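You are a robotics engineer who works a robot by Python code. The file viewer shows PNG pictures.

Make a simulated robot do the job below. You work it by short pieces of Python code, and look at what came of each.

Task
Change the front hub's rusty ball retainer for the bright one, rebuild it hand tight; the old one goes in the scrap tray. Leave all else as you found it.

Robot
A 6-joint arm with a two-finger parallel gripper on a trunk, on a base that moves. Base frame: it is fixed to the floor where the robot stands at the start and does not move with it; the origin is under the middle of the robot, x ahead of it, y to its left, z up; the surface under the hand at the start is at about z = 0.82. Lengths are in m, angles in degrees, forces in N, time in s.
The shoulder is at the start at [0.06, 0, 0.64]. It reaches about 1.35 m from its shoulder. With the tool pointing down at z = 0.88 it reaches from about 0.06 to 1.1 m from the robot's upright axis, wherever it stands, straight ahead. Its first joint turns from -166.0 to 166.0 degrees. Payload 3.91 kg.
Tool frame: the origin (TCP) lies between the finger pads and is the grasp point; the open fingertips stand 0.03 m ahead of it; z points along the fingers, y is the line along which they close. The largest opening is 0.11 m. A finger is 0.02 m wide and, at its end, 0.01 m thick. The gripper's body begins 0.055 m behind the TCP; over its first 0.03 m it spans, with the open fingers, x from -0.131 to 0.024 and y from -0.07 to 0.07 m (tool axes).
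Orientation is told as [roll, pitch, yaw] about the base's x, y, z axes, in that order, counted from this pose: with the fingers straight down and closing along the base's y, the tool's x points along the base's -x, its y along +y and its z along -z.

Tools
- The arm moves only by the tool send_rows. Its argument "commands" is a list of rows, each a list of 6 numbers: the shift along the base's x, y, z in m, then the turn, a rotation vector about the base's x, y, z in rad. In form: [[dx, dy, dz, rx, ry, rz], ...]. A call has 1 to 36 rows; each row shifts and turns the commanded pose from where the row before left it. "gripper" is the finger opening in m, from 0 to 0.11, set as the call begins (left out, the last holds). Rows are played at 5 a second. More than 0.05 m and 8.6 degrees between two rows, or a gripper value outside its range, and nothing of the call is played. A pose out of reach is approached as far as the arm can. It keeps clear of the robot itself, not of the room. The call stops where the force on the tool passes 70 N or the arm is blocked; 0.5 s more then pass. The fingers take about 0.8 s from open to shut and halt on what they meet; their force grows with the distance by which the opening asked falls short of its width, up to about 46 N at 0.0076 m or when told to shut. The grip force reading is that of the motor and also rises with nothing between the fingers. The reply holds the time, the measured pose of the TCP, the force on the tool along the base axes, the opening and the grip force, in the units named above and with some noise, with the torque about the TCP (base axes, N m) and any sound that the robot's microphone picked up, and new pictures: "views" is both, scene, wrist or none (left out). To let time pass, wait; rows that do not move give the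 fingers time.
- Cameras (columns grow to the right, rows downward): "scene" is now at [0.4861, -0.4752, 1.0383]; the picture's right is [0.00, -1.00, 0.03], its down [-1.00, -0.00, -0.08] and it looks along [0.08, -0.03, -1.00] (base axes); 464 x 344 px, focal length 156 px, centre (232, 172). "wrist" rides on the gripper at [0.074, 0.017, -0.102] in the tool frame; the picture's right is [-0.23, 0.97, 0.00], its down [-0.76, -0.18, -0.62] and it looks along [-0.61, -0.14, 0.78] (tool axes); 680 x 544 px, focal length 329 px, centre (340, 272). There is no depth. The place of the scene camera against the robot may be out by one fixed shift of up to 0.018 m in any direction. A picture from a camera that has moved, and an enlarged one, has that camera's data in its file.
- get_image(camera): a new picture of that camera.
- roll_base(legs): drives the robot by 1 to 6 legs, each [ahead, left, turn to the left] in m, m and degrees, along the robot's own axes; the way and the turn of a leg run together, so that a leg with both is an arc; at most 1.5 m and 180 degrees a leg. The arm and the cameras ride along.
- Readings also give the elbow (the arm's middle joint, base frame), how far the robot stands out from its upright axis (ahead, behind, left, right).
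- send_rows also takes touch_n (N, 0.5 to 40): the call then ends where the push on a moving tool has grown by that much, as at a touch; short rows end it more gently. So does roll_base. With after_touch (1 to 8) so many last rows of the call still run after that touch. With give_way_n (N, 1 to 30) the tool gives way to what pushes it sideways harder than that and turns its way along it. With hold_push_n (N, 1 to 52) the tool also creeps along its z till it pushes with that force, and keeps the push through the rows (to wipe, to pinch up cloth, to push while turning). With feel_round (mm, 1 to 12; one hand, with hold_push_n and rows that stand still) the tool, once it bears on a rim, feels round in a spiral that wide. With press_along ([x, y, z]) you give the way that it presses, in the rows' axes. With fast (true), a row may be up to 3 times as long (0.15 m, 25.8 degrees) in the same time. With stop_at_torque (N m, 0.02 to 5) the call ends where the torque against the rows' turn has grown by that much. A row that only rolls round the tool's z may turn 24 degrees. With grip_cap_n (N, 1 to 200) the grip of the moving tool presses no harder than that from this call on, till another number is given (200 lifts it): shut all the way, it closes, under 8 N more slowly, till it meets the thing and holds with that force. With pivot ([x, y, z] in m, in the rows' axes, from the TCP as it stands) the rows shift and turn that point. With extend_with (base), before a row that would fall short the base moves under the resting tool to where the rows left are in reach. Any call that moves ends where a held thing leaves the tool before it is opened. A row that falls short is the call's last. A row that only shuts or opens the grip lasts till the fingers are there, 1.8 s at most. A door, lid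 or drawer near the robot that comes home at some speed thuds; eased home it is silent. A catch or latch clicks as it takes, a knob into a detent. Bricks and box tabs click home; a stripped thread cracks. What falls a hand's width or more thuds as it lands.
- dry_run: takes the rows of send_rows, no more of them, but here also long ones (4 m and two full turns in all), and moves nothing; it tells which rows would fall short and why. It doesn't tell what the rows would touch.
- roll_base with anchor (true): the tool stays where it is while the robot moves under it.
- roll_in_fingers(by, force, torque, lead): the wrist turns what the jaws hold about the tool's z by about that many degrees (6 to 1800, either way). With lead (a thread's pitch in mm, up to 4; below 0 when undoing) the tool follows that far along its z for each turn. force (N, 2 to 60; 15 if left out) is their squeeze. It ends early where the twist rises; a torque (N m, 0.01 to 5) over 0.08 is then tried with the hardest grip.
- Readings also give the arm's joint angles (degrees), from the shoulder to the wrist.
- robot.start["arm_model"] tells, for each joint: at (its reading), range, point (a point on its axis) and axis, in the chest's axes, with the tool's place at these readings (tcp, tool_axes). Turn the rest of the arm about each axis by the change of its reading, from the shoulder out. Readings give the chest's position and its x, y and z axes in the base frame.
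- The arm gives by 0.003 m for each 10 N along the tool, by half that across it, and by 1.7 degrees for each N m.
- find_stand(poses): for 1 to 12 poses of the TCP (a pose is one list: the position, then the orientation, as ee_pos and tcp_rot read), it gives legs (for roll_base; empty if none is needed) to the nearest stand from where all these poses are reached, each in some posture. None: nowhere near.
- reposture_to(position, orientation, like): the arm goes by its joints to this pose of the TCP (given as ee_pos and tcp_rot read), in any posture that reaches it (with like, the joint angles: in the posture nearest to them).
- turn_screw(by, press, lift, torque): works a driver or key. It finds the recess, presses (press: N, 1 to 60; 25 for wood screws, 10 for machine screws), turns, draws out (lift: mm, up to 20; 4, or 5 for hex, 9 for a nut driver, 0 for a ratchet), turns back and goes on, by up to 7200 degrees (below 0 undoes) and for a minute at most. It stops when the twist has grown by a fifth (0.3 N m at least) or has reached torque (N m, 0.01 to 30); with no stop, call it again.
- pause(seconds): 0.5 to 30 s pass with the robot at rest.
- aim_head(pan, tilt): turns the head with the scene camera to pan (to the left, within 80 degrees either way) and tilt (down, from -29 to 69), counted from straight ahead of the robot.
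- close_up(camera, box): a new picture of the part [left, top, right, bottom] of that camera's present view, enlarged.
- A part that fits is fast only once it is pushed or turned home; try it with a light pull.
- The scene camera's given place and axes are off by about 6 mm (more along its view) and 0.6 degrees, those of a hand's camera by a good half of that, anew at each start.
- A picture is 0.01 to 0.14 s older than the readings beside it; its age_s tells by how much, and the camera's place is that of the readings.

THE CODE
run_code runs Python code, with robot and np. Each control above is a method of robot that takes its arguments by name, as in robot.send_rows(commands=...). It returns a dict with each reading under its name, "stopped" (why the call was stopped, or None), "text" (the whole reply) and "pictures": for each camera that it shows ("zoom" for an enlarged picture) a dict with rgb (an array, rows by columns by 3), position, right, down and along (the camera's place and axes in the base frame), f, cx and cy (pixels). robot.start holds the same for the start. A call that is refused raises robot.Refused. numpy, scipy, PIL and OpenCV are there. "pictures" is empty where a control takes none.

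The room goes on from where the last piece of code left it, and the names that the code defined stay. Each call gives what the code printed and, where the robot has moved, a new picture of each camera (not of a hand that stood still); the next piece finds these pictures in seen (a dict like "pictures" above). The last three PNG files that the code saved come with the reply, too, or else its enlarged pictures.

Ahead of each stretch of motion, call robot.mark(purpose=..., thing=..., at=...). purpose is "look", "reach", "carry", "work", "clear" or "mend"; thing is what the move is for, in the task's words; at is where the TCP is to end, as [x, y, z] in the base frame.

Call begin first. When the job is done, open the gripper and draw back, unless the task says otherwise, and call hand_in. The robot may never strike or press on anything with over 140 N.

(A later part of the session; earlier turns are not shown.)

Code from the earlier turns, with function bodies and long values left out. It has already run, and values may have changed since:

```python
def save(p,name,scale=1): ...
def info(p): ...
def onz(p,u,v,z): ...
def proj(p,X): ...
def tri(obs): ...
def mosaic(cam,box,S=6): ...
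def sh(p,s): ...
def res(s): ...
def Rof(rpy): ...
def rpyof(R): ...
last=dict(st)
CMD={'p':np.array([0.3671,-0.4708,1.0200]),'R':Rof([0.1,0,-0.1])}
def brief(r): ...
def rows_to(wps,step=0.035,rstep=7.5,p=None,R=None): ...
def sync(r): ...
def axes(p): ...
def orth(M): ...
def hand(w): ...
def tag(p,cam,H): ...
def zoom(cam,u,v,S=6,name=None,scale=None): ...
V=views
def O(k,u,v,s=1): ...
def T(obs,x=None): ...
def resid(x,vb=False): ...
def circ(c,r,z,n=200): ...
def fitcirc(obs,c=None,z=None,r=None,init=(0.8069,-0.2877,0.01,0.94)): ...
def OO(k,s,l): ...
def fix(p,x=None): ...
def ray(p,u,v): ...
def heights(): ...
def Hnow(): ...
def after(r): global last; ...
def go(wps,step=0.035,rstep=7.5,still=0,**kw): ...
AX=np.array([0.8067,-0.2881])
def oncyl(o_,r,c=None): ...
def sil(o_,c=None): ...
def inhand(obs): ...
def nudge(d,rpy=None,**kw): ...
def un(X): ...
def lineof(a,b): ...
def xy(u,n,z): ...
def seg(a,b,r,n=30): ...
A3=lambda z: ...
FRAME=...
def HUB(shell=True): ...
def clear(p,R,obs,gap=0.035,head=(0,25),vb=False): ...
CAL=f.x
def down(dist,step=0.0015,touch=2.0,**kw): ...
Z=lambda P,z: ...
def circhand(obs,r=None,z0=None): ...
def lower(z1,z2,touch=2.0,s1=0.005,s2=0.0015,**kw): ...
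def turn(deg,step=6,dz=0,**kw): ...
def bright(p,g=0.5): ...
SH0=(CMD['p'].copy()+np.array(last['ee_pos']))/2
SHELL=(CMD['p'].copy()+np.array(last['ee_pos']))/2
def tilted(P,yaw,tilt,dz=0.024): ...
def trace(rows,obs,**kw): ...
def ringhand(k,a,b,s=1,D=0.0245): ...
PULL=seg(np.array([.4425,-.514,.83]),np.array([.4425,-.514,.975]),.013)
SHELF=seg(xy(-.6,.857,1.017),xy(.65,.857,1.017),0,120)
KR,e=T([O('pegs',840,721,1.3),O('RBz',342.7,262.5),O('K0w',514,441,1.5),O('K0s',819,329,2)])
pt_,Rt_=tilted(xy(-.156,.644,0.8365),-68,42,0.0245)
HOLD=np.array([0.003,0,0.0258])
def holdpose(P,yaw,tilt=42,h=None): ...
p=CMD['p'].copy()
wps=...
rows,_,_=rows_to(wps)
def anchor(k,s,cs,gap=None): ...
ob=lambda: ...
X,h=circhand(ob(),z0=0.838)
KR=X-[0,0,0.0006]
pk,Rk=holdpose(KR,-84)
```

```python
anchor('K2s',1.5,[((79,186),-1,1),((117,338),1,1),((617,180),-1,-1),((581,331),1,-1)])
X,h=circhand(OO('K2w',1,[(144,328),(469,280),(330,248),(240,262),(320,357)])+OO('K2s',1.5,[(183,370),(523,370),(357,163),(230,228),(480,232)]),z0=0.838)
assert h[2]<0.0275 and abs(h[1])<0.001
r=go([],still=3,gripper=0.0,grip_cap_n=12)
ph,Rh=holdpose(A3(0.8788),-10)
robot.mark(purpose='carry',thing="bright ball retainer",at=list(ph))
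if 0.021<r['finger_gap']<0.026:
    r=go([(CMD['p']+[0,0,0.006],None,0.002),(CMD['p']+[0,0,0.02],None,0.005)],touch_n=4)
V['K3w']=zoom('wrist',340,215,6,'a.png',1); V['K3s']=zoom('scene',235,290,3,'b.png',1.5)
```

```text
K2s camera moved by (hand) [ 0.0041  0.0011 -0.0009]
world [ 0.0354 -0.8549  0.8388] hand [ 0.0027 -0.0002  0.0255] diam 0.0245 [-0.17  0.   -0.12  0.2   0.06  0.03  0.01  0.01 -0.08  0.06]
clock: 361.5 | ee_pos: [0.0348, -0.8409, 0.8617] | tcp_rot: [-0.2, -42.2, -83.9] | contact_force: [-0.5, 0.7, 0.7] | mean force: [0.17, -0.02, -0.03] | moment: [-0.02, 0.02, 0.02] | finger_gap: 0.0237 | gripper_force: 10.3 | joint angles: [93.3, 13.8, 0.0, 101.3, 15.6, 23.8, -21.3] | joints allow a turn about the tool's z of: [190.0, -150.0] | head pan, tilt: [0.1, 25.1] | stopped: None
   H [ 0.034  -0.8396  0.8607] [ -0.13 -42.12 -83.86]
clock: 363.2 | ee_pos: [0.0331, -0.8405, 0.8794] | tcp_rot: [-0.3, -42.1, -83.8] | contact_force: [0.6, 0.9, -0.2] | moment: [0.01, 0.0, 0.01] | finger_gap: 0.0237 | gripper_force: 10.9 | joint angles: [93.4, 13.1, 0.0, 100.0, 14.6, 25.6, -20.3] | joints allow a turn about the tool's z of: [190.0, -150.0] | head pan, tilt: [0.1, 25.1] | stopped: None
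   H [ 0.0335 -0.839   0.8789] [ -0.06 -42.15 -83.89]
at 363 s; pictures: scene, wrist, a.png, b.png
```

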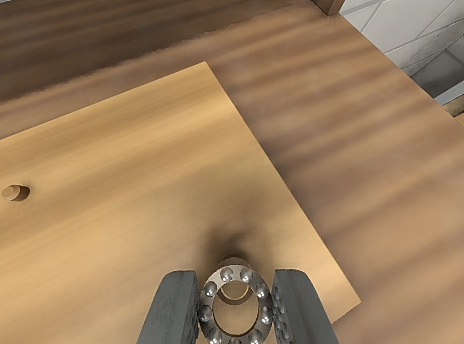

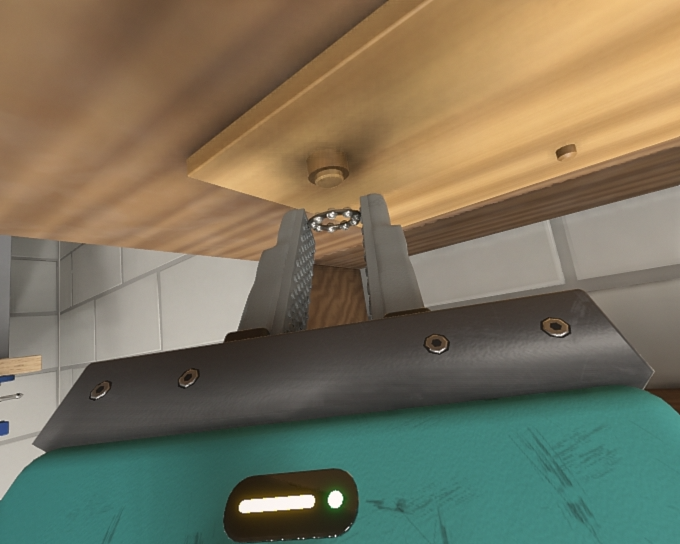

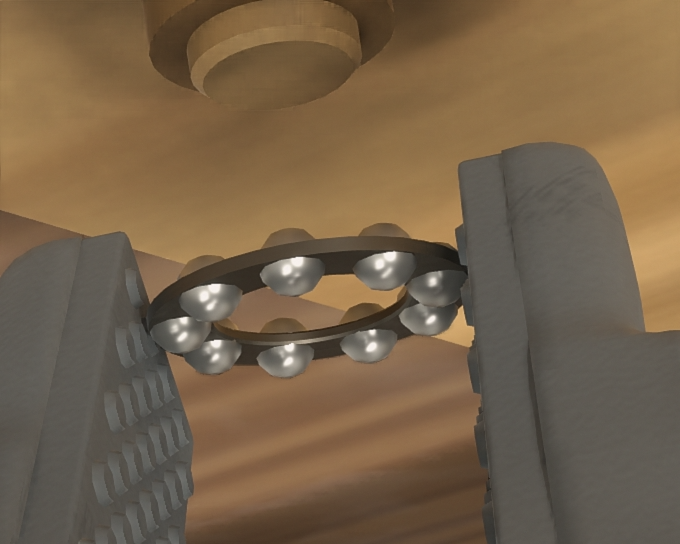

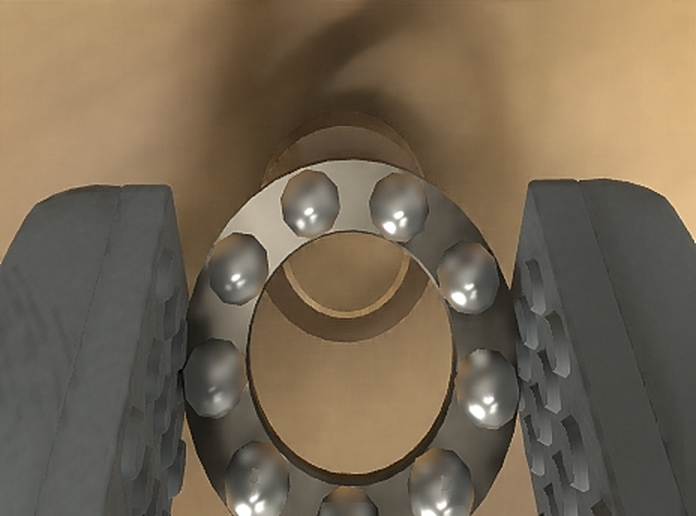

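```python
HOLD=np.array([0.0030,0,0.0259])
ph,Rh=holdpose([0.8078,-0.2884,0.988],-10)
wps=[(xy(-.40,.705,.925),[0,-42,-81],0.03),(xy(-.09,.615,1.02),[0,-42,-63],0.044)]
rows,_,_=rows_to(wps); print(trace(rows,FRAME+PULL+SHELF))
r=go(wps)
p=robot.get_image(camera='scene')['pictures']['scene']; tag(p,'scene',Hnow()); uv=proj(fix(p),[xy(-.156,.64,.825)])[0]
V['T4s']=zoom('scene',uv[0],uv[1],2.5,'c.png',1.5)
wps=[(xy(.02,.615,1.042),[0,-42,-54],0.04),(xy(.46,.65,1.04),[0,-42,-13],0.044),(ph+[0,0,0.015],Rh,0.025),(ph,None,0.008)]
rows,_,_=rows_to(wps); t=trace(rows,FRAME+PULL+SHELF); print(t); assert min(t)>15 and not r['stopped']
r=go(wps)
V['K4w']=zoom('wrist',340,200,5,'a.png',1); V['K4s']=zoom('scene',212,290,3,'b.png',1.5)
```

```text
[104, 108, 118, 128, 140, 152, 165, 178, 169, 146]
clock: 365.7 | ee_pos: [0.2565, -0.5684, 1.0211] | tcp_rot: [-0.3, -42.0, -63.2] | contact_force: [0.2, -0.9, 0.3] | moment: [0.01, 0.0, 0.02] | finger_gap: 0.0237 | gripper_force: 10.5 | joint angles: [73.2, -12.4, 0.0, 113.0, 10.3, 38.3, -15.5] | joints allow a turn about the tool's z of: [190.0, -150.0] | head pan, tilt: [0.1, 25.1] | stopped: None
   H [ 0.2566 -0.5681  1.0199] [ -0.3  -41.86 -63.29]
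[111, 81, 59, 45, 39, 35, 56, 91, 93, 76, 70, 77, 77, 78, 72, 66, 59, 55, 51]
clock: 370.0 | ee_pos: [0.7924, -0.2861, 1.0107] | tcp_rot: [0.3, -42.0, -10.0] | contact_force: [-0.1, -0.9, 0.0] | moment: [0.0, 0.01, -0.01] | finger_gap: 0.0237 | gripper_force: 10.4 | joint angles: [23.8, 5.5, 0.0, 95.6, 15.3, 38.6, -22.3] | joints allow a turn about the tool's z of: [190.0, -150.0] | head pan, tilt: [0.1, 25.1] | stopped: None
   H [ 0.793  -0.2845  1.0107] [  0.4  -42.04 -10.05]
at 370 s; pictures: scene, wrist, c.png, a.png, b.png
```

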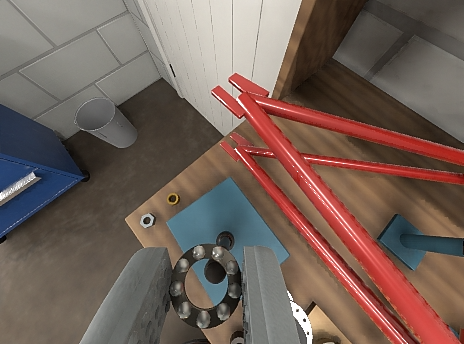

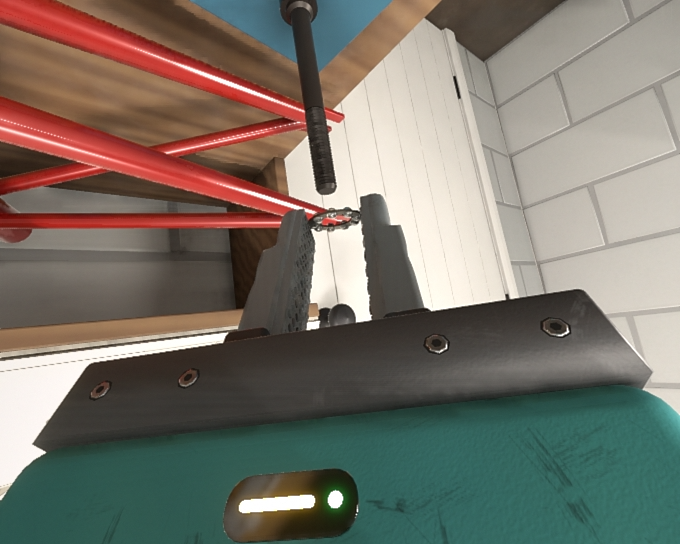

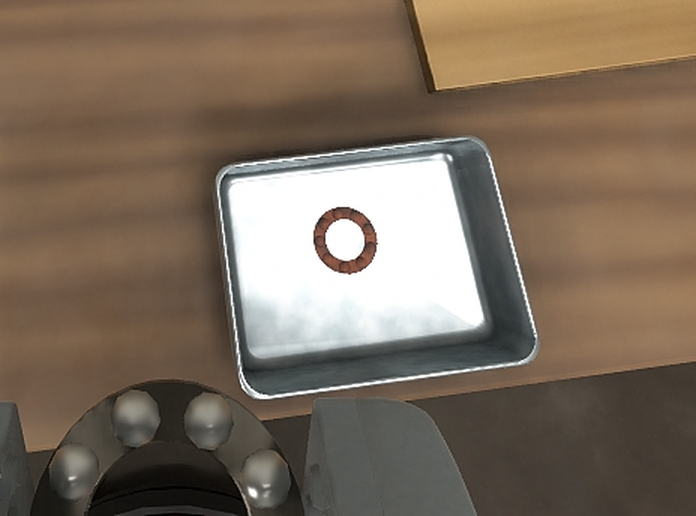

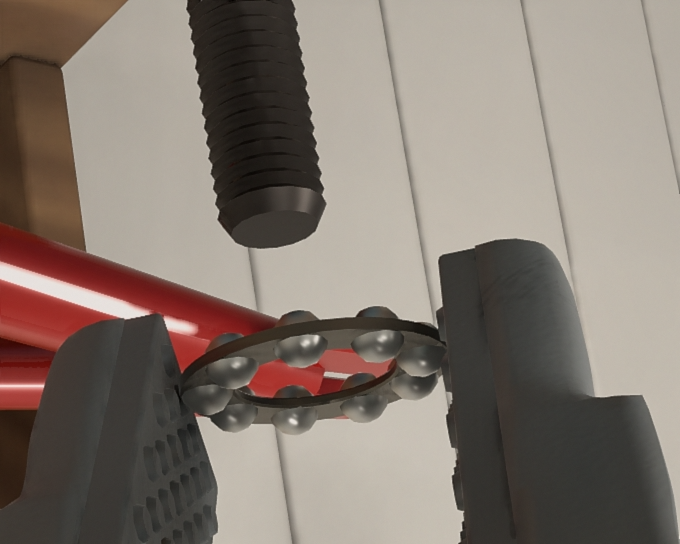

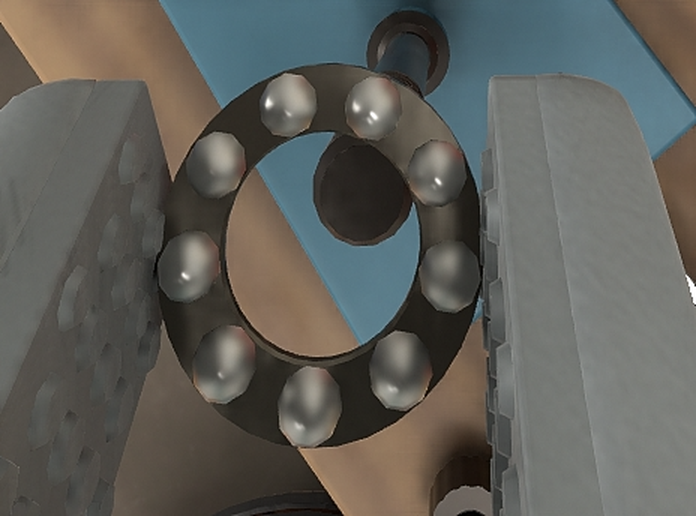

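```python
anchor('K4s',1.5,[((146,80),-1,1),((490,75),-1,-1)])
X,h=circhand(OO('K4w',1,[(181,394),(447,347),(330,329),(250,347),(320,420)])+OO('K4s',1.5,[(159,265),(482,250),(330,63),(215,115),(445,120),(310,448),(200,385),(435,380)]),z0=0.99)
a=inhand([O('K4w',273,229),O('K4s',362,197,1.5)]); print(a)
d=a[0]-X; print(d); assert np.abs(d[:2]).max()<0.005
p=CMD['p']+[d[0],d[1],0]
r=go([(p+[0,0,d[2]+0.008],[0,-42,-10],0.004),(p+[0,0,d[2]-0.006],None,0.003),(p+[0,0,d[2]-0.016],None,0.005)],touch_n=2.5)
V['K5w']=zoom('wrist',340,215,5,'a.png',1); V['K5s']=zoom('scene',212,290,3,'b.png',1.5)
```

```text
K4s camera moved by (hand) [ 0.0031  0.0004 -0.0013]
world [ 0.8082 -0.2869  0.9901] hand [0.0024 0.0001 0.0256] diam 0.0245 [-0.14 -0.04  0.17 -0.2  -0.03 -0.08 -0.06  0.03 -0.01  0.2   0.29 -0.08
 -0.04]
(array([ 0.8067, -0.2883,  0.9758]), array([ 0.0129, -0.0016,  0.0354]), 0.0)
[-0.0015 -0.0014 -0.0143]
clock: 372.2 | ee_pos: [0.7906, -0.2871, 0.9797] | tcp_rot: [-0.3, -42.0, -9.6] | contact_force: [0.9, -0.1, -0.5] | moment: [-0.01, -0.01, -0.02] | finger_gap: 0.0237 | gripper_force: 10.2 | joint angles: [23.9, 5.8, 0.0, 98.4, 16.0, 35.5, -23.8] | joints allow a turn about the tool's z of: [190.0, -150.0] | head pan, tilt: [0.1, 25.1] | stopped: None
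   H [ 0.7919 -0.2873  0.9802] [ -0.2  -41.86  -9.71]
at 372 s; pictures: scene, wrist, a.png, b.png
```

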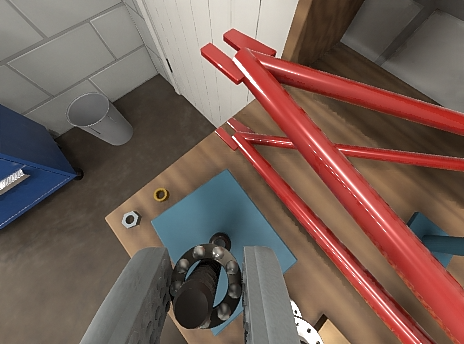

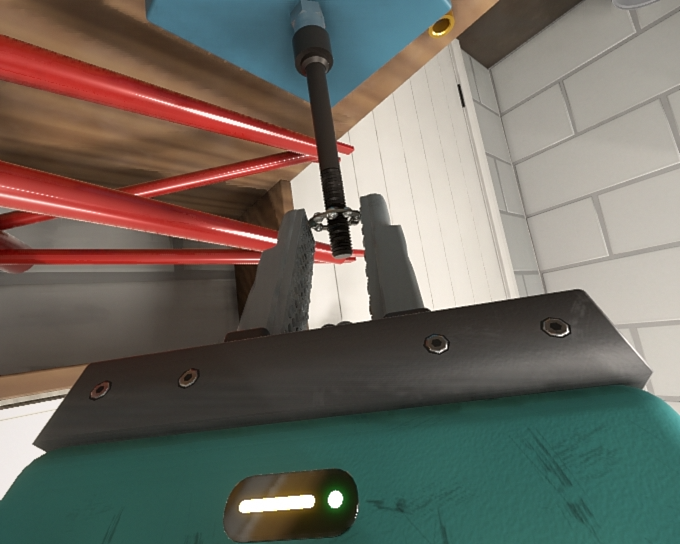

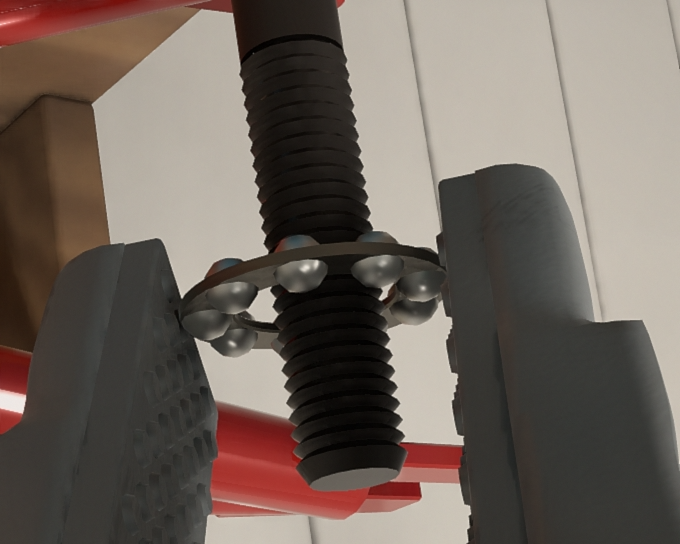

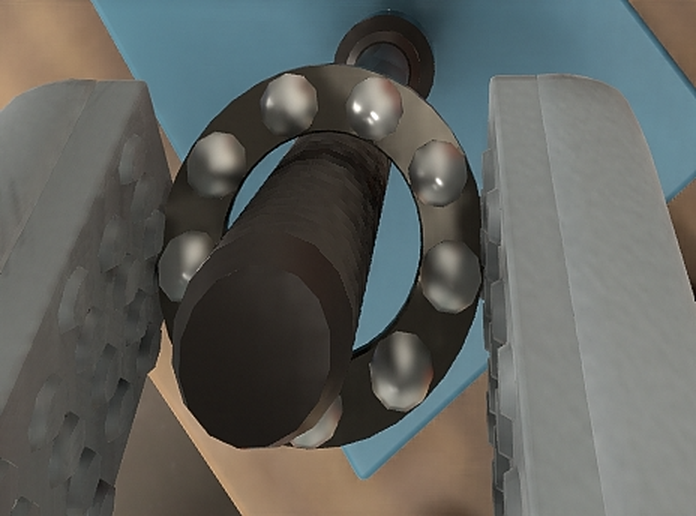

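```python
HR_ring=np.array([0.0028,0.0001,0.0260])
anchor('K5s',1.5,[((146,80),-1,1),((490,75),-1,-1)])
a=inhand([O('K5w',353,479),O('K5s',254,358,1.5)]); X=CMD['p']+CMD['R']@HR_ring; d=a[0]-X; print(a,X,d)
robot.aim_head(pan=0,tilt=0)
p=CMD['p']+[d[0]*0.7,d[1]*0.7,0]
r=go([(p+[0,0,0.887-X[2]],[0,-42,-10],0.005)],touch_n=2.5)
V['K6w']=zoom('wrist',340,215,6,'a.png',1.5)
```

```text
K5s camera moved by (hand) [ 0.0027 -0.0001 -0.0011]
(array([ 0.8072, -0.2888,  0.9757]), array([-0.0085,  0.0011,  0.0136]), 0.0) [ 0.8069 -0.2898  0.9589] [0.0003 0.001  0.0168]
clock: 376.9 | ee_pos: [0.7908, -0.2883, 0.9073] | tcp_rot: [-0.4, -42.0, -9.7] | contact_force: [0.5, 0.3, 0.0] | moment: [-0.03, 0.0, -0.01] | finger_gap: 0.0237 | gripper_force: 10.5 | joint angles: [23.9, 7.4, 0.0, 104.3, 19.7, 28.4, -28.1] | joints allow a turn about the tool's z of: [200.0, -140.0] | head pan, tilt: [0.1, 0.0] | stopped: None
   H [ 0.7902 -0.2875  0.9069] [ -0.18 -41.97  -9.75]
at 377 s; pictures: scene, wrist, a.png
```

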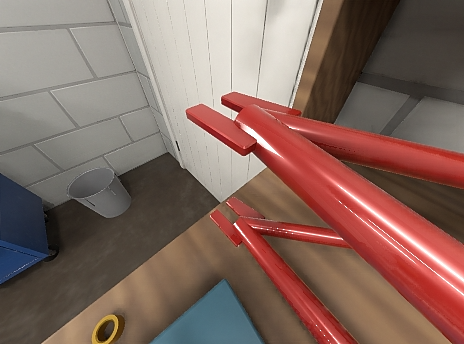

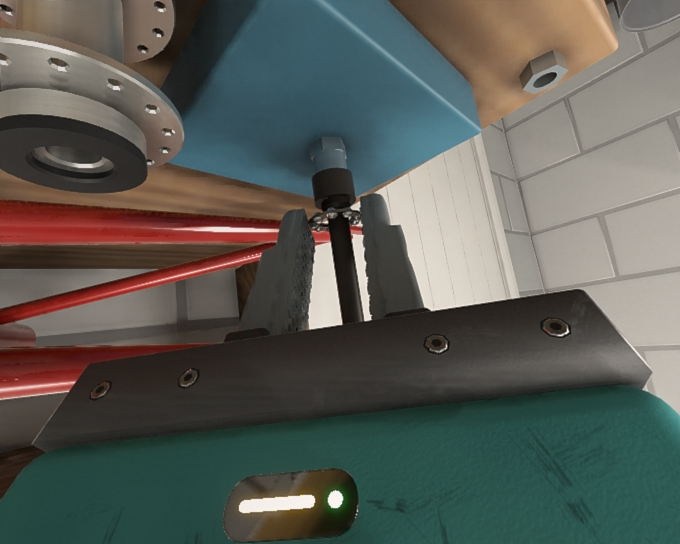

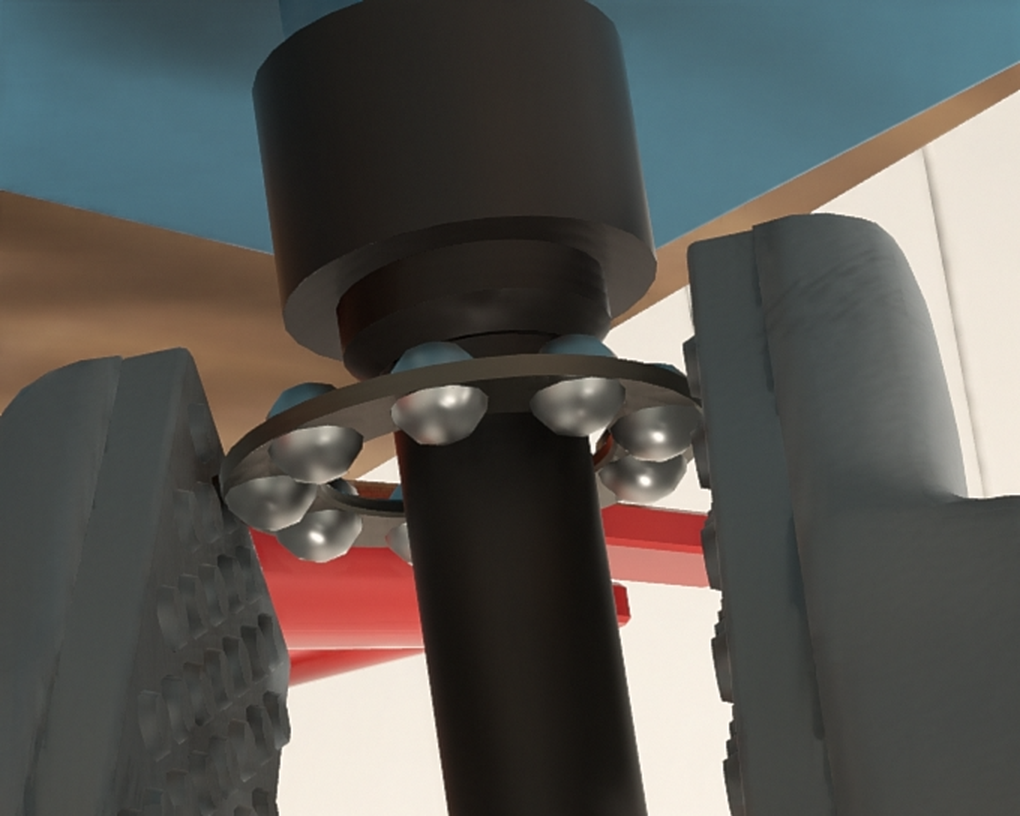

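```python
def axleline(k,rows_,x0,x1,D=0.01):
    g=V[k]['rgb'].astype(float)[:,:,0]; p=fix(V[k]); out=[]
    for v in rows_:
        l=g[v,x0:x1]; dark=np.where(l<110)[0]; a,b=dark[0],dark[-1]
        def edge(i):
            dd=np.abs(np.diff(l[i-3:i+4]))**2; return x0+i-3+1+(dd*np.arange(6)).sum()/dd.sum()
        o,d1=ray(p,edge(a),v+.5); _,d2=ray(p,edge(b),v+.5)
        a1=np.arctan2(d1[1],d1[0]); a2=np.arctan2(d2[1],d2[0]); dist=D/2/np.sin(abs(a1-a2)/2); am=(a1+a2)/2
        out.append(o[:2]+dist*np.array([np.cos(am),np.sin(am)]))
    return np.mean(out,0),np.std(out,0)
a3,s3=axleline('R3w',range(505,540),225,450); X3,h3=ringhand('R3w',(158,391),(484,348)); print(a3,s3,a3-X3[:2])
a6,s6=axleline('K6w',range(470,540),225,460); X6,h6=ringhand('K6w',(220,488),(708,420),1.5); print(a6,s6,a6-X6[:2],a6-(CMD['p']+CMD['R']@HR_ring)[:2])
a2,s2=axleline('R2w',range(500,540),225,480); X2,h2=ringhand('R2w',(174,385),(501,342)); print(a2,s2,a2-X2[:2])
```

```text
ring [ 0.8088 -0.2892  0.8797] hand [-0.0014  0.      0.0234]
[ 0.8137 -0.2915] [0.0003 0.0001] [ 0.0049 -0.0022]
ring [ 0.8059 -0.2903  0.8853] hand [ 0.0025 -0.      0.0267]
[ 0.812  -0.2906] [0.0002 0.0001] [ 0.0061 -0.0003] [ 0.0067 -0.0005]
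ring [ 0.8094 -0.2884  0.8798] hand [-0.0011  0.0013  0.0234]
[ 0.8147 -0.29  ] [0.0002 0.    ] [ 0.0053 -0.0016]
at 377 s; pictures: none, as the robot has not moved
```

```python
p=CMD['p']+[0.0013,0.0015,0]
r=go([(p+[0,0,-0.001],None,0.003),(p+[0,0,-0.009],None,0.001)],touch_n=2.0)
V['K7w']=zoom('wrist',340,215,6,'a.png',1.5)
a7,s7=axleline('K7w',range(500,540),225,460); print(a7-(CMD['p']+CMD['R']@h6)[:2])
```

```text
clock: 379.0 | ee_pos: [0.7932, -0.2855, 0.9032] | tcp_rot: [-0.3, -41.9, -9.6] | contact_force: [-0.6, -1.2, -0.3] | moment: [-0.01, 0.02, -0.03] | finger_gap: 0.0237 | gripper_force: 11.4 | joint angles: [23.7, 7.6, 0.0, 104.5, 19.6, 27.9, -28.0] | joints allow a turn about the tool's z of: [200.0, -140.0] | head pan, tilt: [0.1, 0.0] | stopped in row 8: the force on the tool changed by as much as was asked; the commanded pose now lies on the row's line, as far along as the tool got | stopped: stopped in row 8: the force on the tool changed by as much as was asked; the commanded pose now lies on the row's line, as far along as the tool got
   H [ 0.7925 -0.2855  0.9035] [ -0.42 -41.95  -9.54]
[ 0.0047 -0.0021]
at 379 s; pictures: scene, wrist, a.png
```

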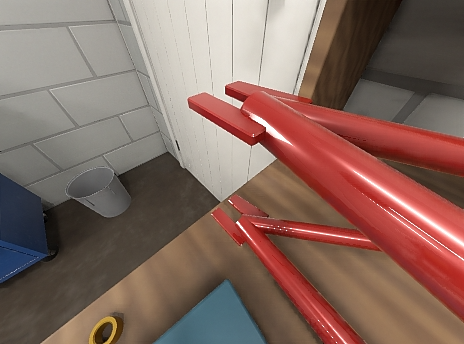

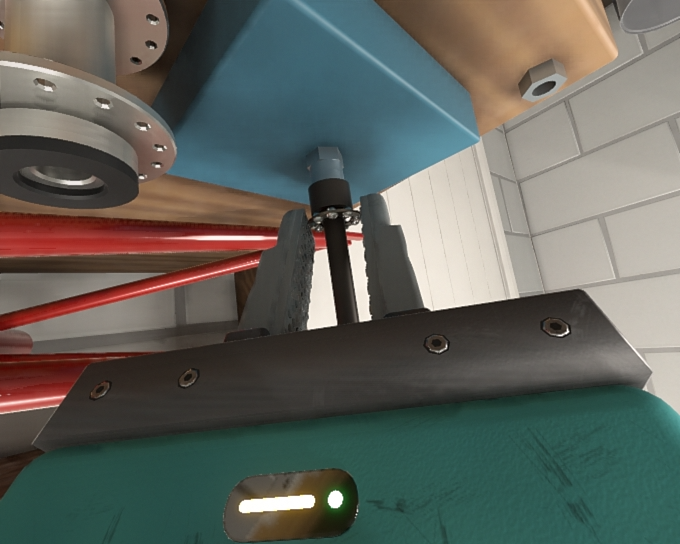

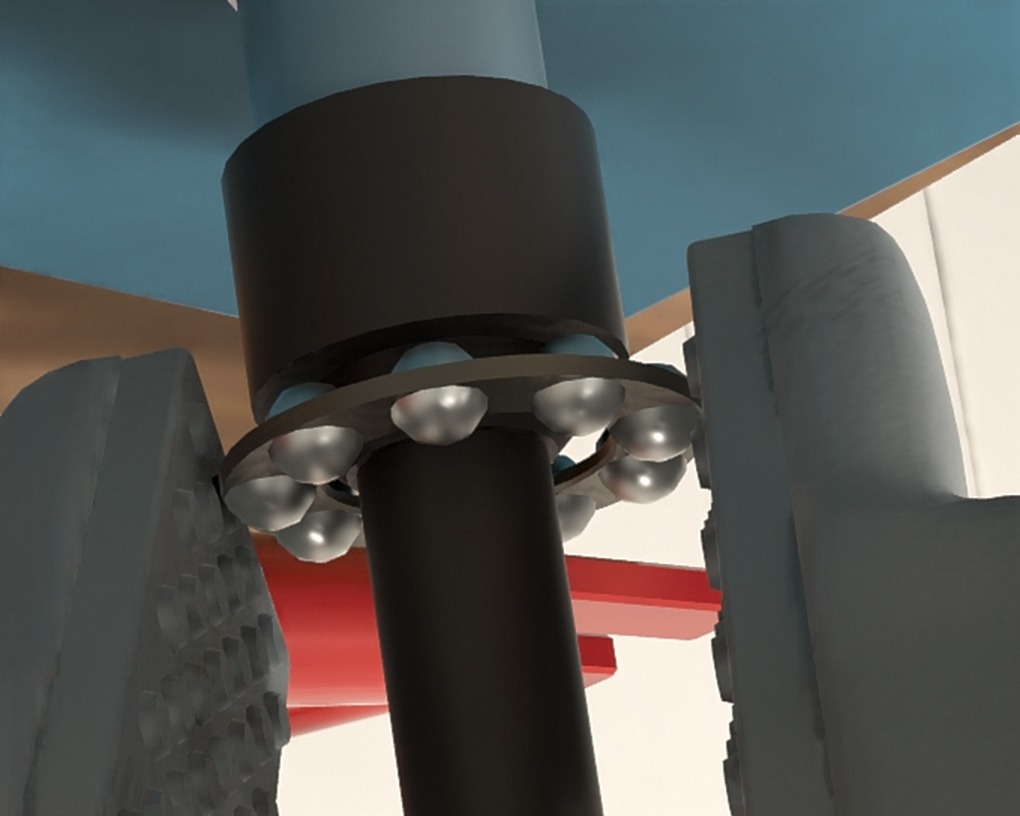

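```python
p=CMD['p']+[-0.0004,-0.0005,0]
r=go([(p+[0,0,-0.0005],None,0.002),(p+[0,0,-0.005],None,0.0008)],touch_n=3.0)
V['K8w']=zoom('wrist',340,215,6,'a.png',1.5)
a7,s7=axleline('K8w',range(500,540),225,460); print(a7-(CMD['p']+CMD['R']@h6)[:2])
```

```text
clock: 380.8 | ee_pos: [0.7928, -0.2855, 0.9018] | tcp_rot: [-0.3, -41.9, -9.6] | contact_force: [-1.0, -0.2, 0.0] | moment: [0.0, -0.01, 0.02] | finger_gap: 0.0237 | gripper_force: 10.7 | joint angles: [23.7, 7.6, 0.0, 104.6, 19.8, 27.8, -28.2] | joints allow a turn about the tool's z of: [200.0, -140.0] | head pan, tilt: [0.1, 0.0] | stopped in row 6: the force on the tool changed by as much as was asked; the commanded pose now lies on the row's line, as far along as the tool got | stopped: stopped in row 6: the force on the tool changed by as much as was asked; the commanded pose now lies on the row's line, as far along as the tool got
   H [ 0.7919 -0.2852  0.9019] [ -0.29 -41.9   -9.68]
[ 0.0046 -0.002 ]
at 381 s; pictures: scene, wrist, a.png
```

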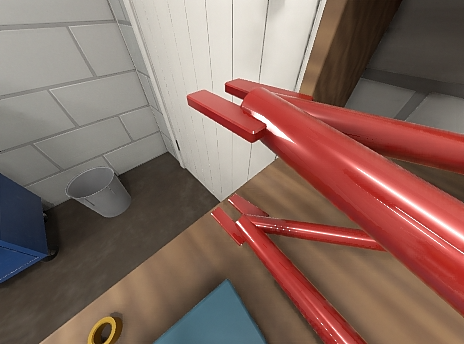

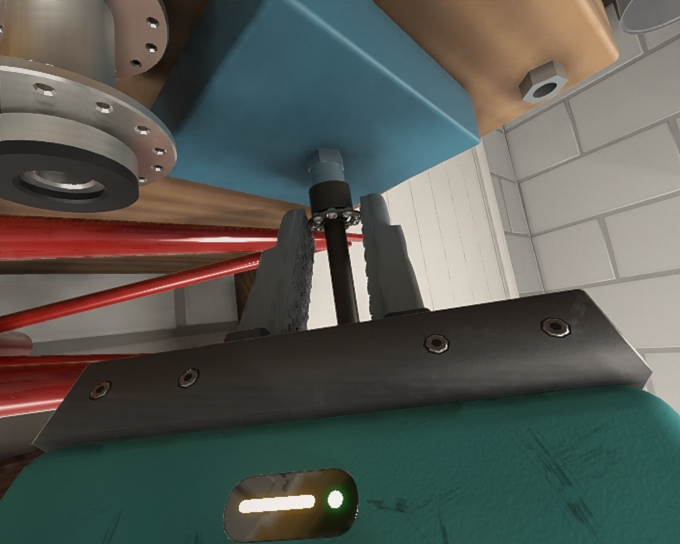

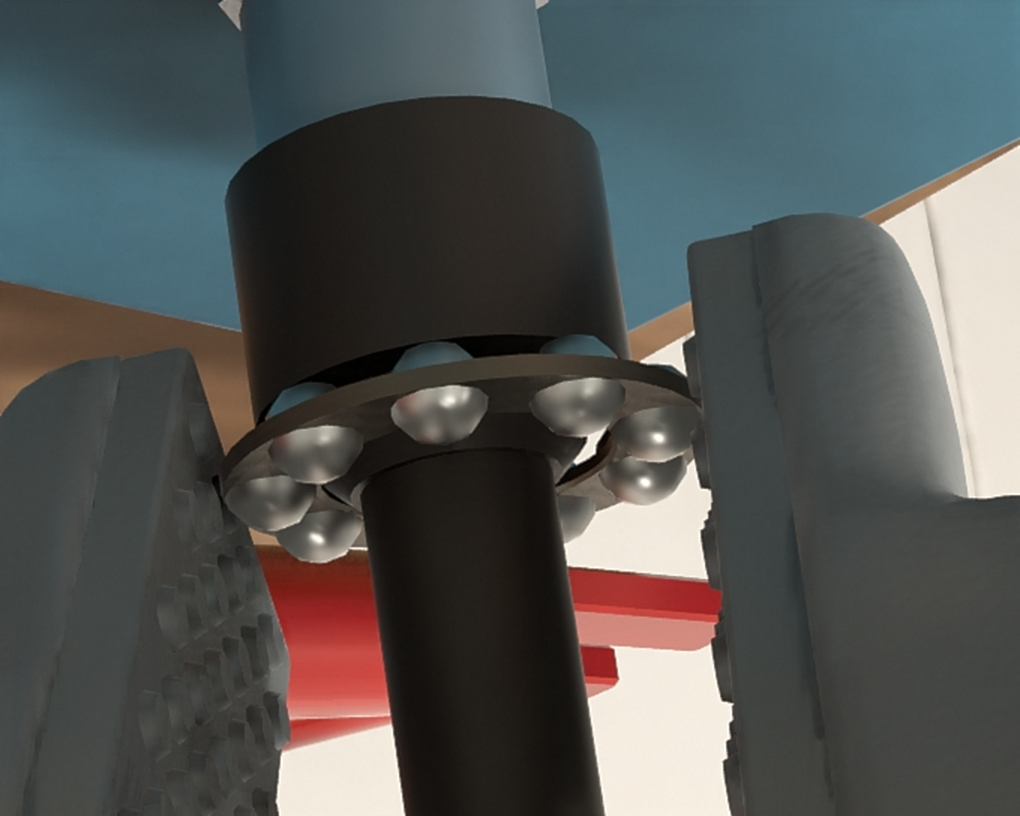

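```python
p=CMD['p'].copy()
robot.mark(purpose='clear',thing="bright ball retainer",at=list(Z(p,1.02)))
r=go([],still=2,gripper=0.040)
V['K9w']=zoom('wrist',340,215,6); save(np.hstack([bright(V['R2w'],.7),bright(V['K9w'],.7)]),'c.png',1)
robot.mark(purpose='reach',thing="front hub's shell",at=list(SHELL))
wps=[(Z(p,0.92),None,0.018),(Z(p,1.025),None,0.03),(Z(SHELL*0.9+p*0.1,1.03),[0,-3,82],0.03),(Z(SHELL,1.0),[0,0,90],0.03),(Z(SHELL,0.93),None,0.025),(Z(SHELL,0.909),None,0.008)]
rows,_,_=rows_to(wps,rstep=8); t=trace(rows,FRAME+SHELF,head=(0,0)); print(t); assert min(t)>10
r=go(wps,rstep=8)
robot.aim_head(pan=0,tilt=25)
V['H5w']=zoom('wrist',340,215,5); V['H5s']=zoom('scene',232,240,2); save(bright(V['H5s']),'a.png',1.5); save(bright(V['H5w']),'b.png',1)
```

```text
clock: 381.7 | ee_pos: [0.7916, -0.2873, 0.8996] | tcp_rot: [-0.2, -42.3, -9.8] | contact_force: [-0.5, 0.2, -0.2] | mean force: [0.02, -0.1, 0.29] | moment: [0.01, -0.01, -0.01] | finger_gap: 0.0398 | gripper_force: 0.1 | joint angles: [23.8, 7.6, 0.0, 104.9, 20.5, 27.3, -28.9] | joints allow a turn about the tool's z of: [200.0, -140.0] | head pan, tilt: [0.1, 0.0] | stopped: None
   H [ 0.7932 -0.2859  0.901 ] [ -0.29 -42.31  -9.71]
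[34, 39, 39, 36, 46, 61, 60, 59, 59, 59, 59, 59, 59, 59, 60, 60, 61, 62, 63, 54, 48, 45, 45, 34, 29, 25, 21]
clock: 387.6 | ee_pos: [0.7227, -0.3287, 0.9094] | tcp_rot: [0.0, 0.1, 89.7] | contact_force: [0.1, 0.2, -0.5] | moment: [-0.01, -0.01, 0.02] | finger_gap: 0.0398 | gripper_force: 0.0 | joint angles: [26.4, 14.4, 0.0, 89.3, -0.1, 76.0, -116.1] | joints allow a turn about the tool's z of: [280.0, -50.0] | head pan, tilt: [0.1, 0.0] | stopped: None
   H [ 0.7237 -0.3278  0.9094] [ 0.1   0.07 89.66]
at 389 s; pictures: scene, wrist, c.png, a.png, b.png
```

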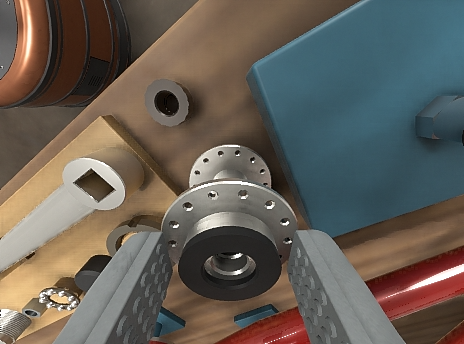

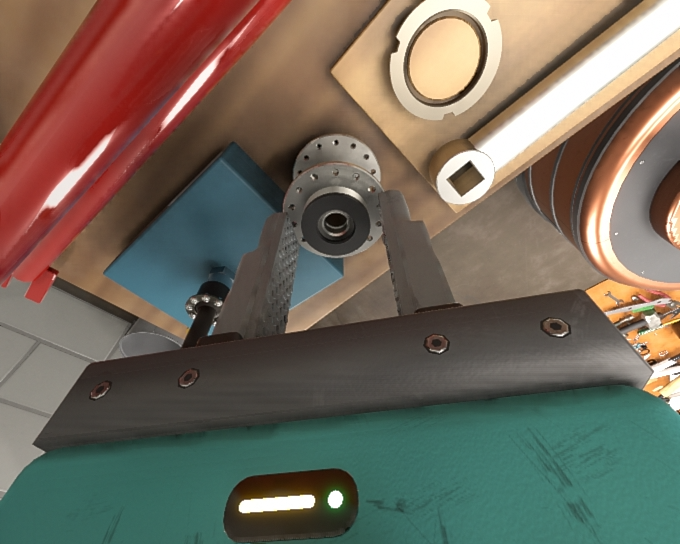

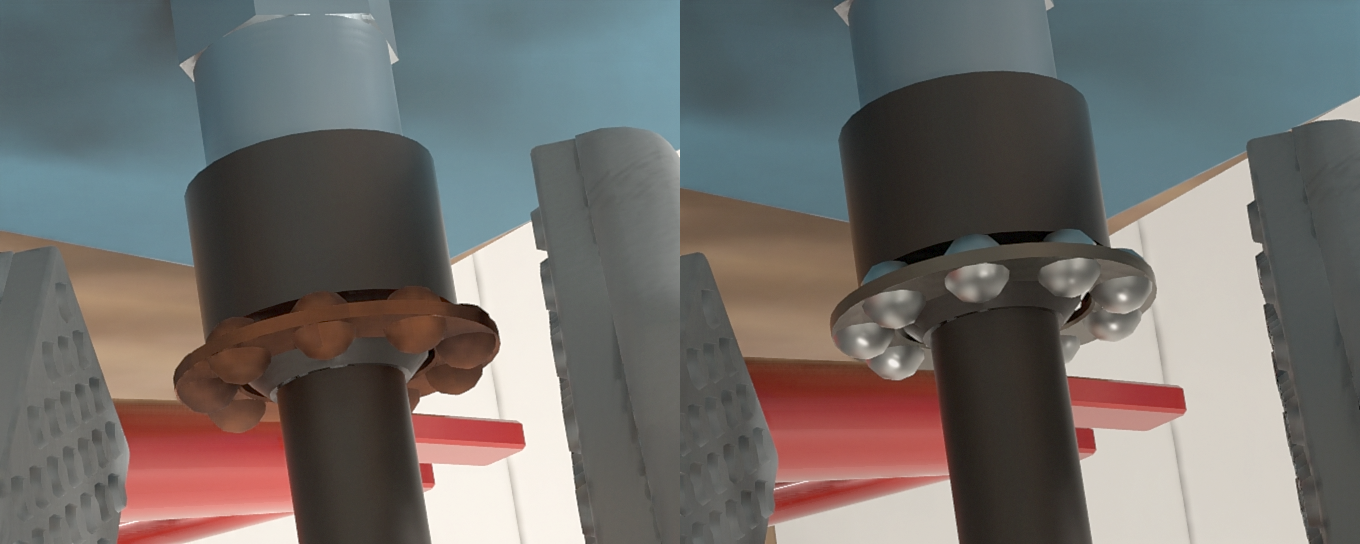

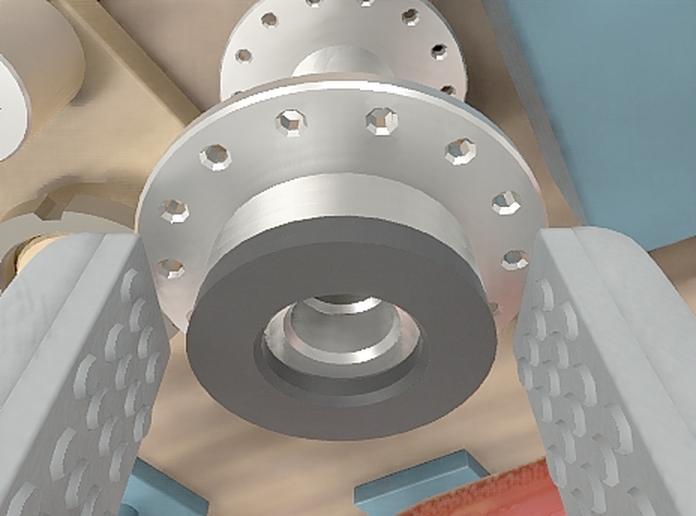

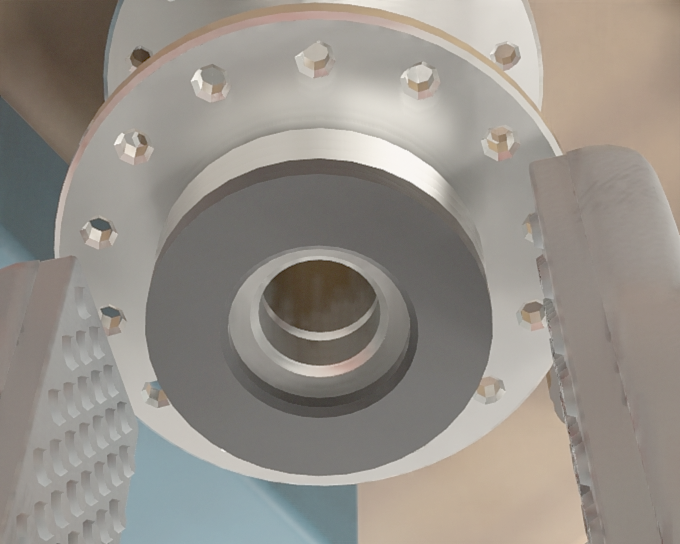

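```python
X,h=circhand(OO('H5w',1,[(146,322),(492,322),(320,174),(320,475),(200,435),(440,433)])+OO('H5s',1.5,[(186,342),(497,342),(345,240),(340,440)]))
assert np.abs(h[:2]).max()<0.003 and 0.019<h[2]<0.027
r=go([(CMD['p']+CMD['R']@np.r_[h[:2],h[2]-0.0216],[0,0,90])])
r=go([],still=2,gripper=0.0,grip_cap_n=32)
robot.mark(purpose='carry',thing="front hub's shell",at=list(SH0))
p=CMD['p'].copy()
r=go([(Z(p,0.92),None,0.007),(Z(p,1.06),None,0.03),(Z(p*0.85+SH0*0.15,1.083),None,0.03),(Z(AX,1.081),[0,0,90],0.025)],still=1)
V['H6w']=zoom('wrist',340,170,3); V['H6s']=zoom('scene',232,180,2)
save(np.hstack([bright(V['H3s']),bright(V['H6s'])]),'a.png',1.5); save(np.hstack([bright(V['H3w']),bright(V['H6w'])]),'b.png',1)
```

```text
world [ 0.7233 -0.3279  0.8854] hand [0.0001 0.0004 0.0243] diam 0.0311 [ 0.38 -0.54 -0.04  0.06  0.53 -0.36  0.76 -0.82  0.08 -0.03]
clock: 389.4 | ee_pos: [0.7217, -0.3292, 0.9056] | tcp_rot: [0.1, 0.1, 90.2] | contact_force: [0.8, 1.3, 0.3] | moment: [0.02, -0.04, 0.01] | finger_gap: 0.0398 | gripper_force: 0.1 | joint angles: [26.5, 14.5, 0.0, 89.4, 0.0, 75.9, -116.6] | joints allow a turn about the tool's z of: [280.0, -50.0] | head pan, tilt: [0.1, 25.1] | stopped: None
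   H [ 0.7234 -0.3297  0.9066] [ 0.19  0.07 90.2 ]
clock: 390.6 | ee_pos: [0.7223, -0.3297, 0.9073] | tcp_rot: [0.2, 0.1, 90.2] | contact_force: [0.1, -0.4, 2.0] | mean force: [0.43, -0.07, 0.42] | moment: [-0.02, 0.0, -0.03] | finger_gap: 0.0305 | gripper_force: 27.8 | joint angles: [26.5, 14.5, 0.0, 89.4, 0.0, 76.0, -116.6] | joints allow a turn about the tool's z of: [280.0, -50.0] | head pan, tilt: [0.1, 25.1] | stopped: None
   H [ 0.7232 -0.3294  0.907 ] [ 0.29  0.   90.22]
clock: 393.6 | ee_pos: [0.8064, -0.2876, 1.0803] | tcp_rot: [-0.2, 0.0, 90.2] | contact_force: [0.2, 0.4, -0.9] | moment: [0.0, 0.01, 0.0] | finger_gap: 0.0305 | gripper_force: 26.9 | joint angles: [21.2, 21.1, 0.0, 61.9, 0.2, 96.6, -111.3] | joints allow a turn about the tool's z of: [280.0, -60.0] | head pan, tilt: [0.1, 25.1] | stopped: None
   H [ 0.8074 -0.2887  1.0809] [-0.37 -0.12 90.19]
at 394 s; pictures: scene, wrist, a.png, b.png
```

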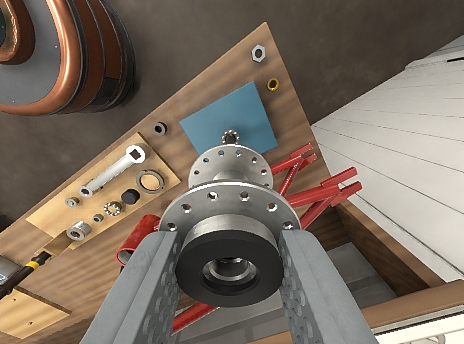

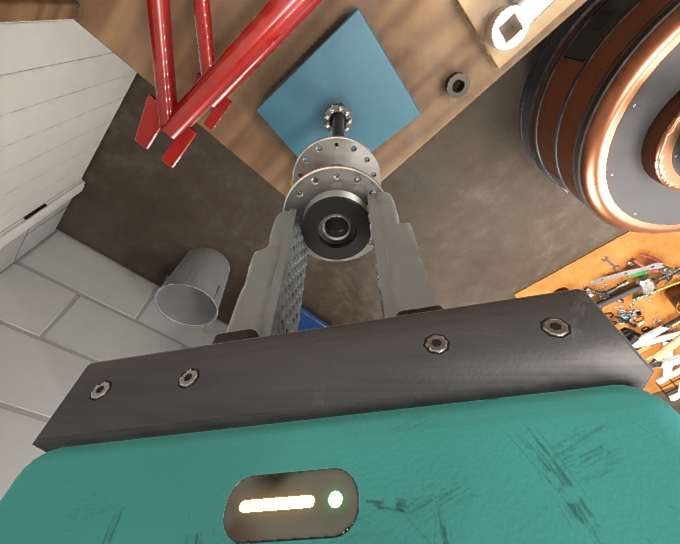

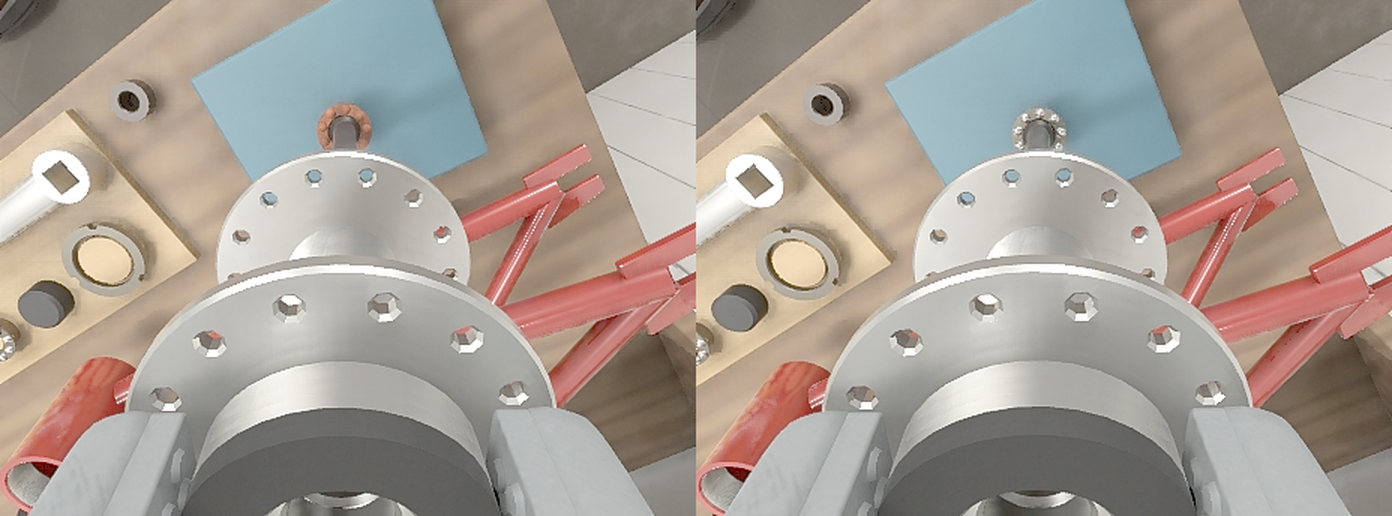

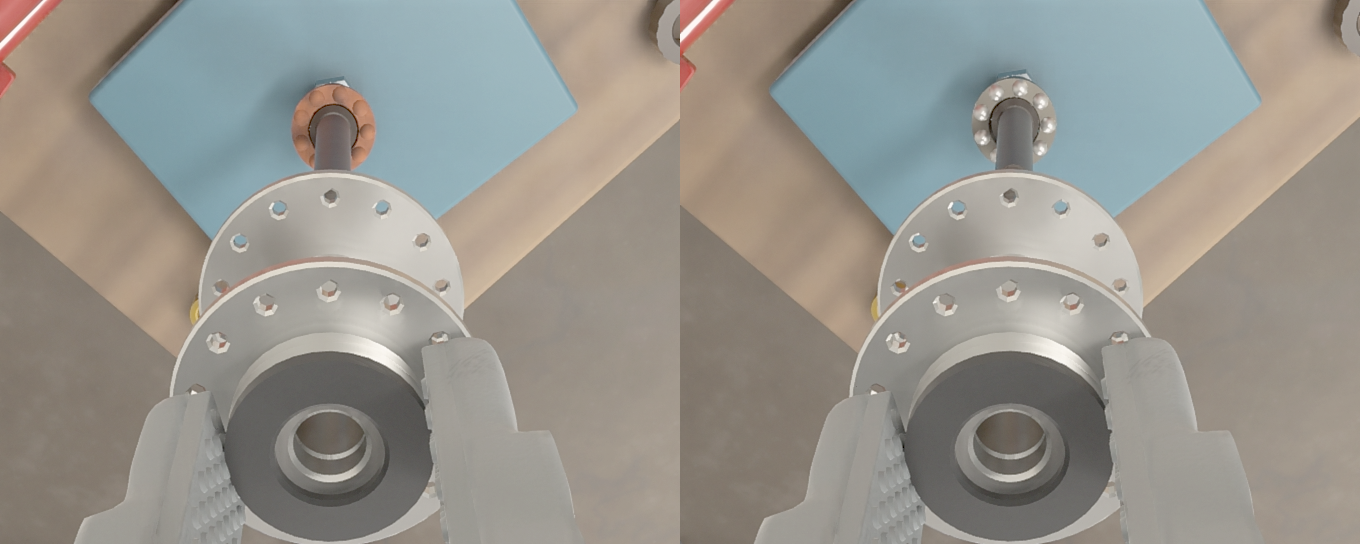

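```python
p=CMD['p']+[0.0002,-0.0018,0]
r=go([(Z(p,1.067),[0,0,90.2],0.005),(Z(p,1.052),None,0.0025),(Z(p,1.02),None,0.005)],touch_n=5)
if not r['stopped']:
    V['H7w']=zoom('wrist',340,200,4,'c.png',1)
    r=lower(0.970,0.958,touch=6)
V['H8w']=zoom('wrist',340,215,5); V['H8s']=zoom('scene',232,240,2)
save(np.hstack([bright(V['H2s']),bright(V['H8s'])]),'a.png',1.5); save(np.hstack([bright(V['H2w']),bright(V['H8w'])]),'b.png',1)
```

```text
clock: 397.4 | ee_pos: [0.8064, -0.2908, 1.0197] | tcp_rot: [-0.2, 0.0, 90.2] | contact_force: [0.6, -0.1, -1.1] | moment: [0.0, 0.03, 0.0] | finger_gap: 0.0305 | gripper_force: 27.7 | joint angles: [21.3, 20.1, 0.0, 69.7, 0.2, 89.8, -111.4] | joints allow a turn about the tool's z of: [280.0, -60.0] | head pan, tilt: [0.1, 25.1] | stopped: None
   H [ 0.807  -0.2887  1.0209] [-0.18 -0.09 90.16]
clock: 401.6 | ee_pos: [0.8063, -0.29, 0.9641] | tcp_rot: [-0.2, 0.0, 90.2] | contact_force: [0.4, -0.9, 0.6] | moment: [-0.01, 0.01, 0.0] | finger_gap: 0.0305 | gripper_force: 26.5 | joint angles: [21.3, 20.0, 0.0, 75.7, 0.2, 83.9, -111.5] | joints allow a turn about the tool's z of: [280.0, -60.0] | head pan, tilt: [0.1, 25.1] | stopped in row 18: the force on the tool changed by as much as was asked; the commanded pose now lies on the row's line, as far along as the tool got | stopped: stopped in row 18: the force on the tool changed by as much as was asked; the commanded pose now lies on the row's line, as far along as the tool got
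   H [ 0.8071 -0.2894  0.9641] [-0.11 -0.16 90.16]
at 402 s; pictures: scene, wrist, c.png, a.png, b.png
```

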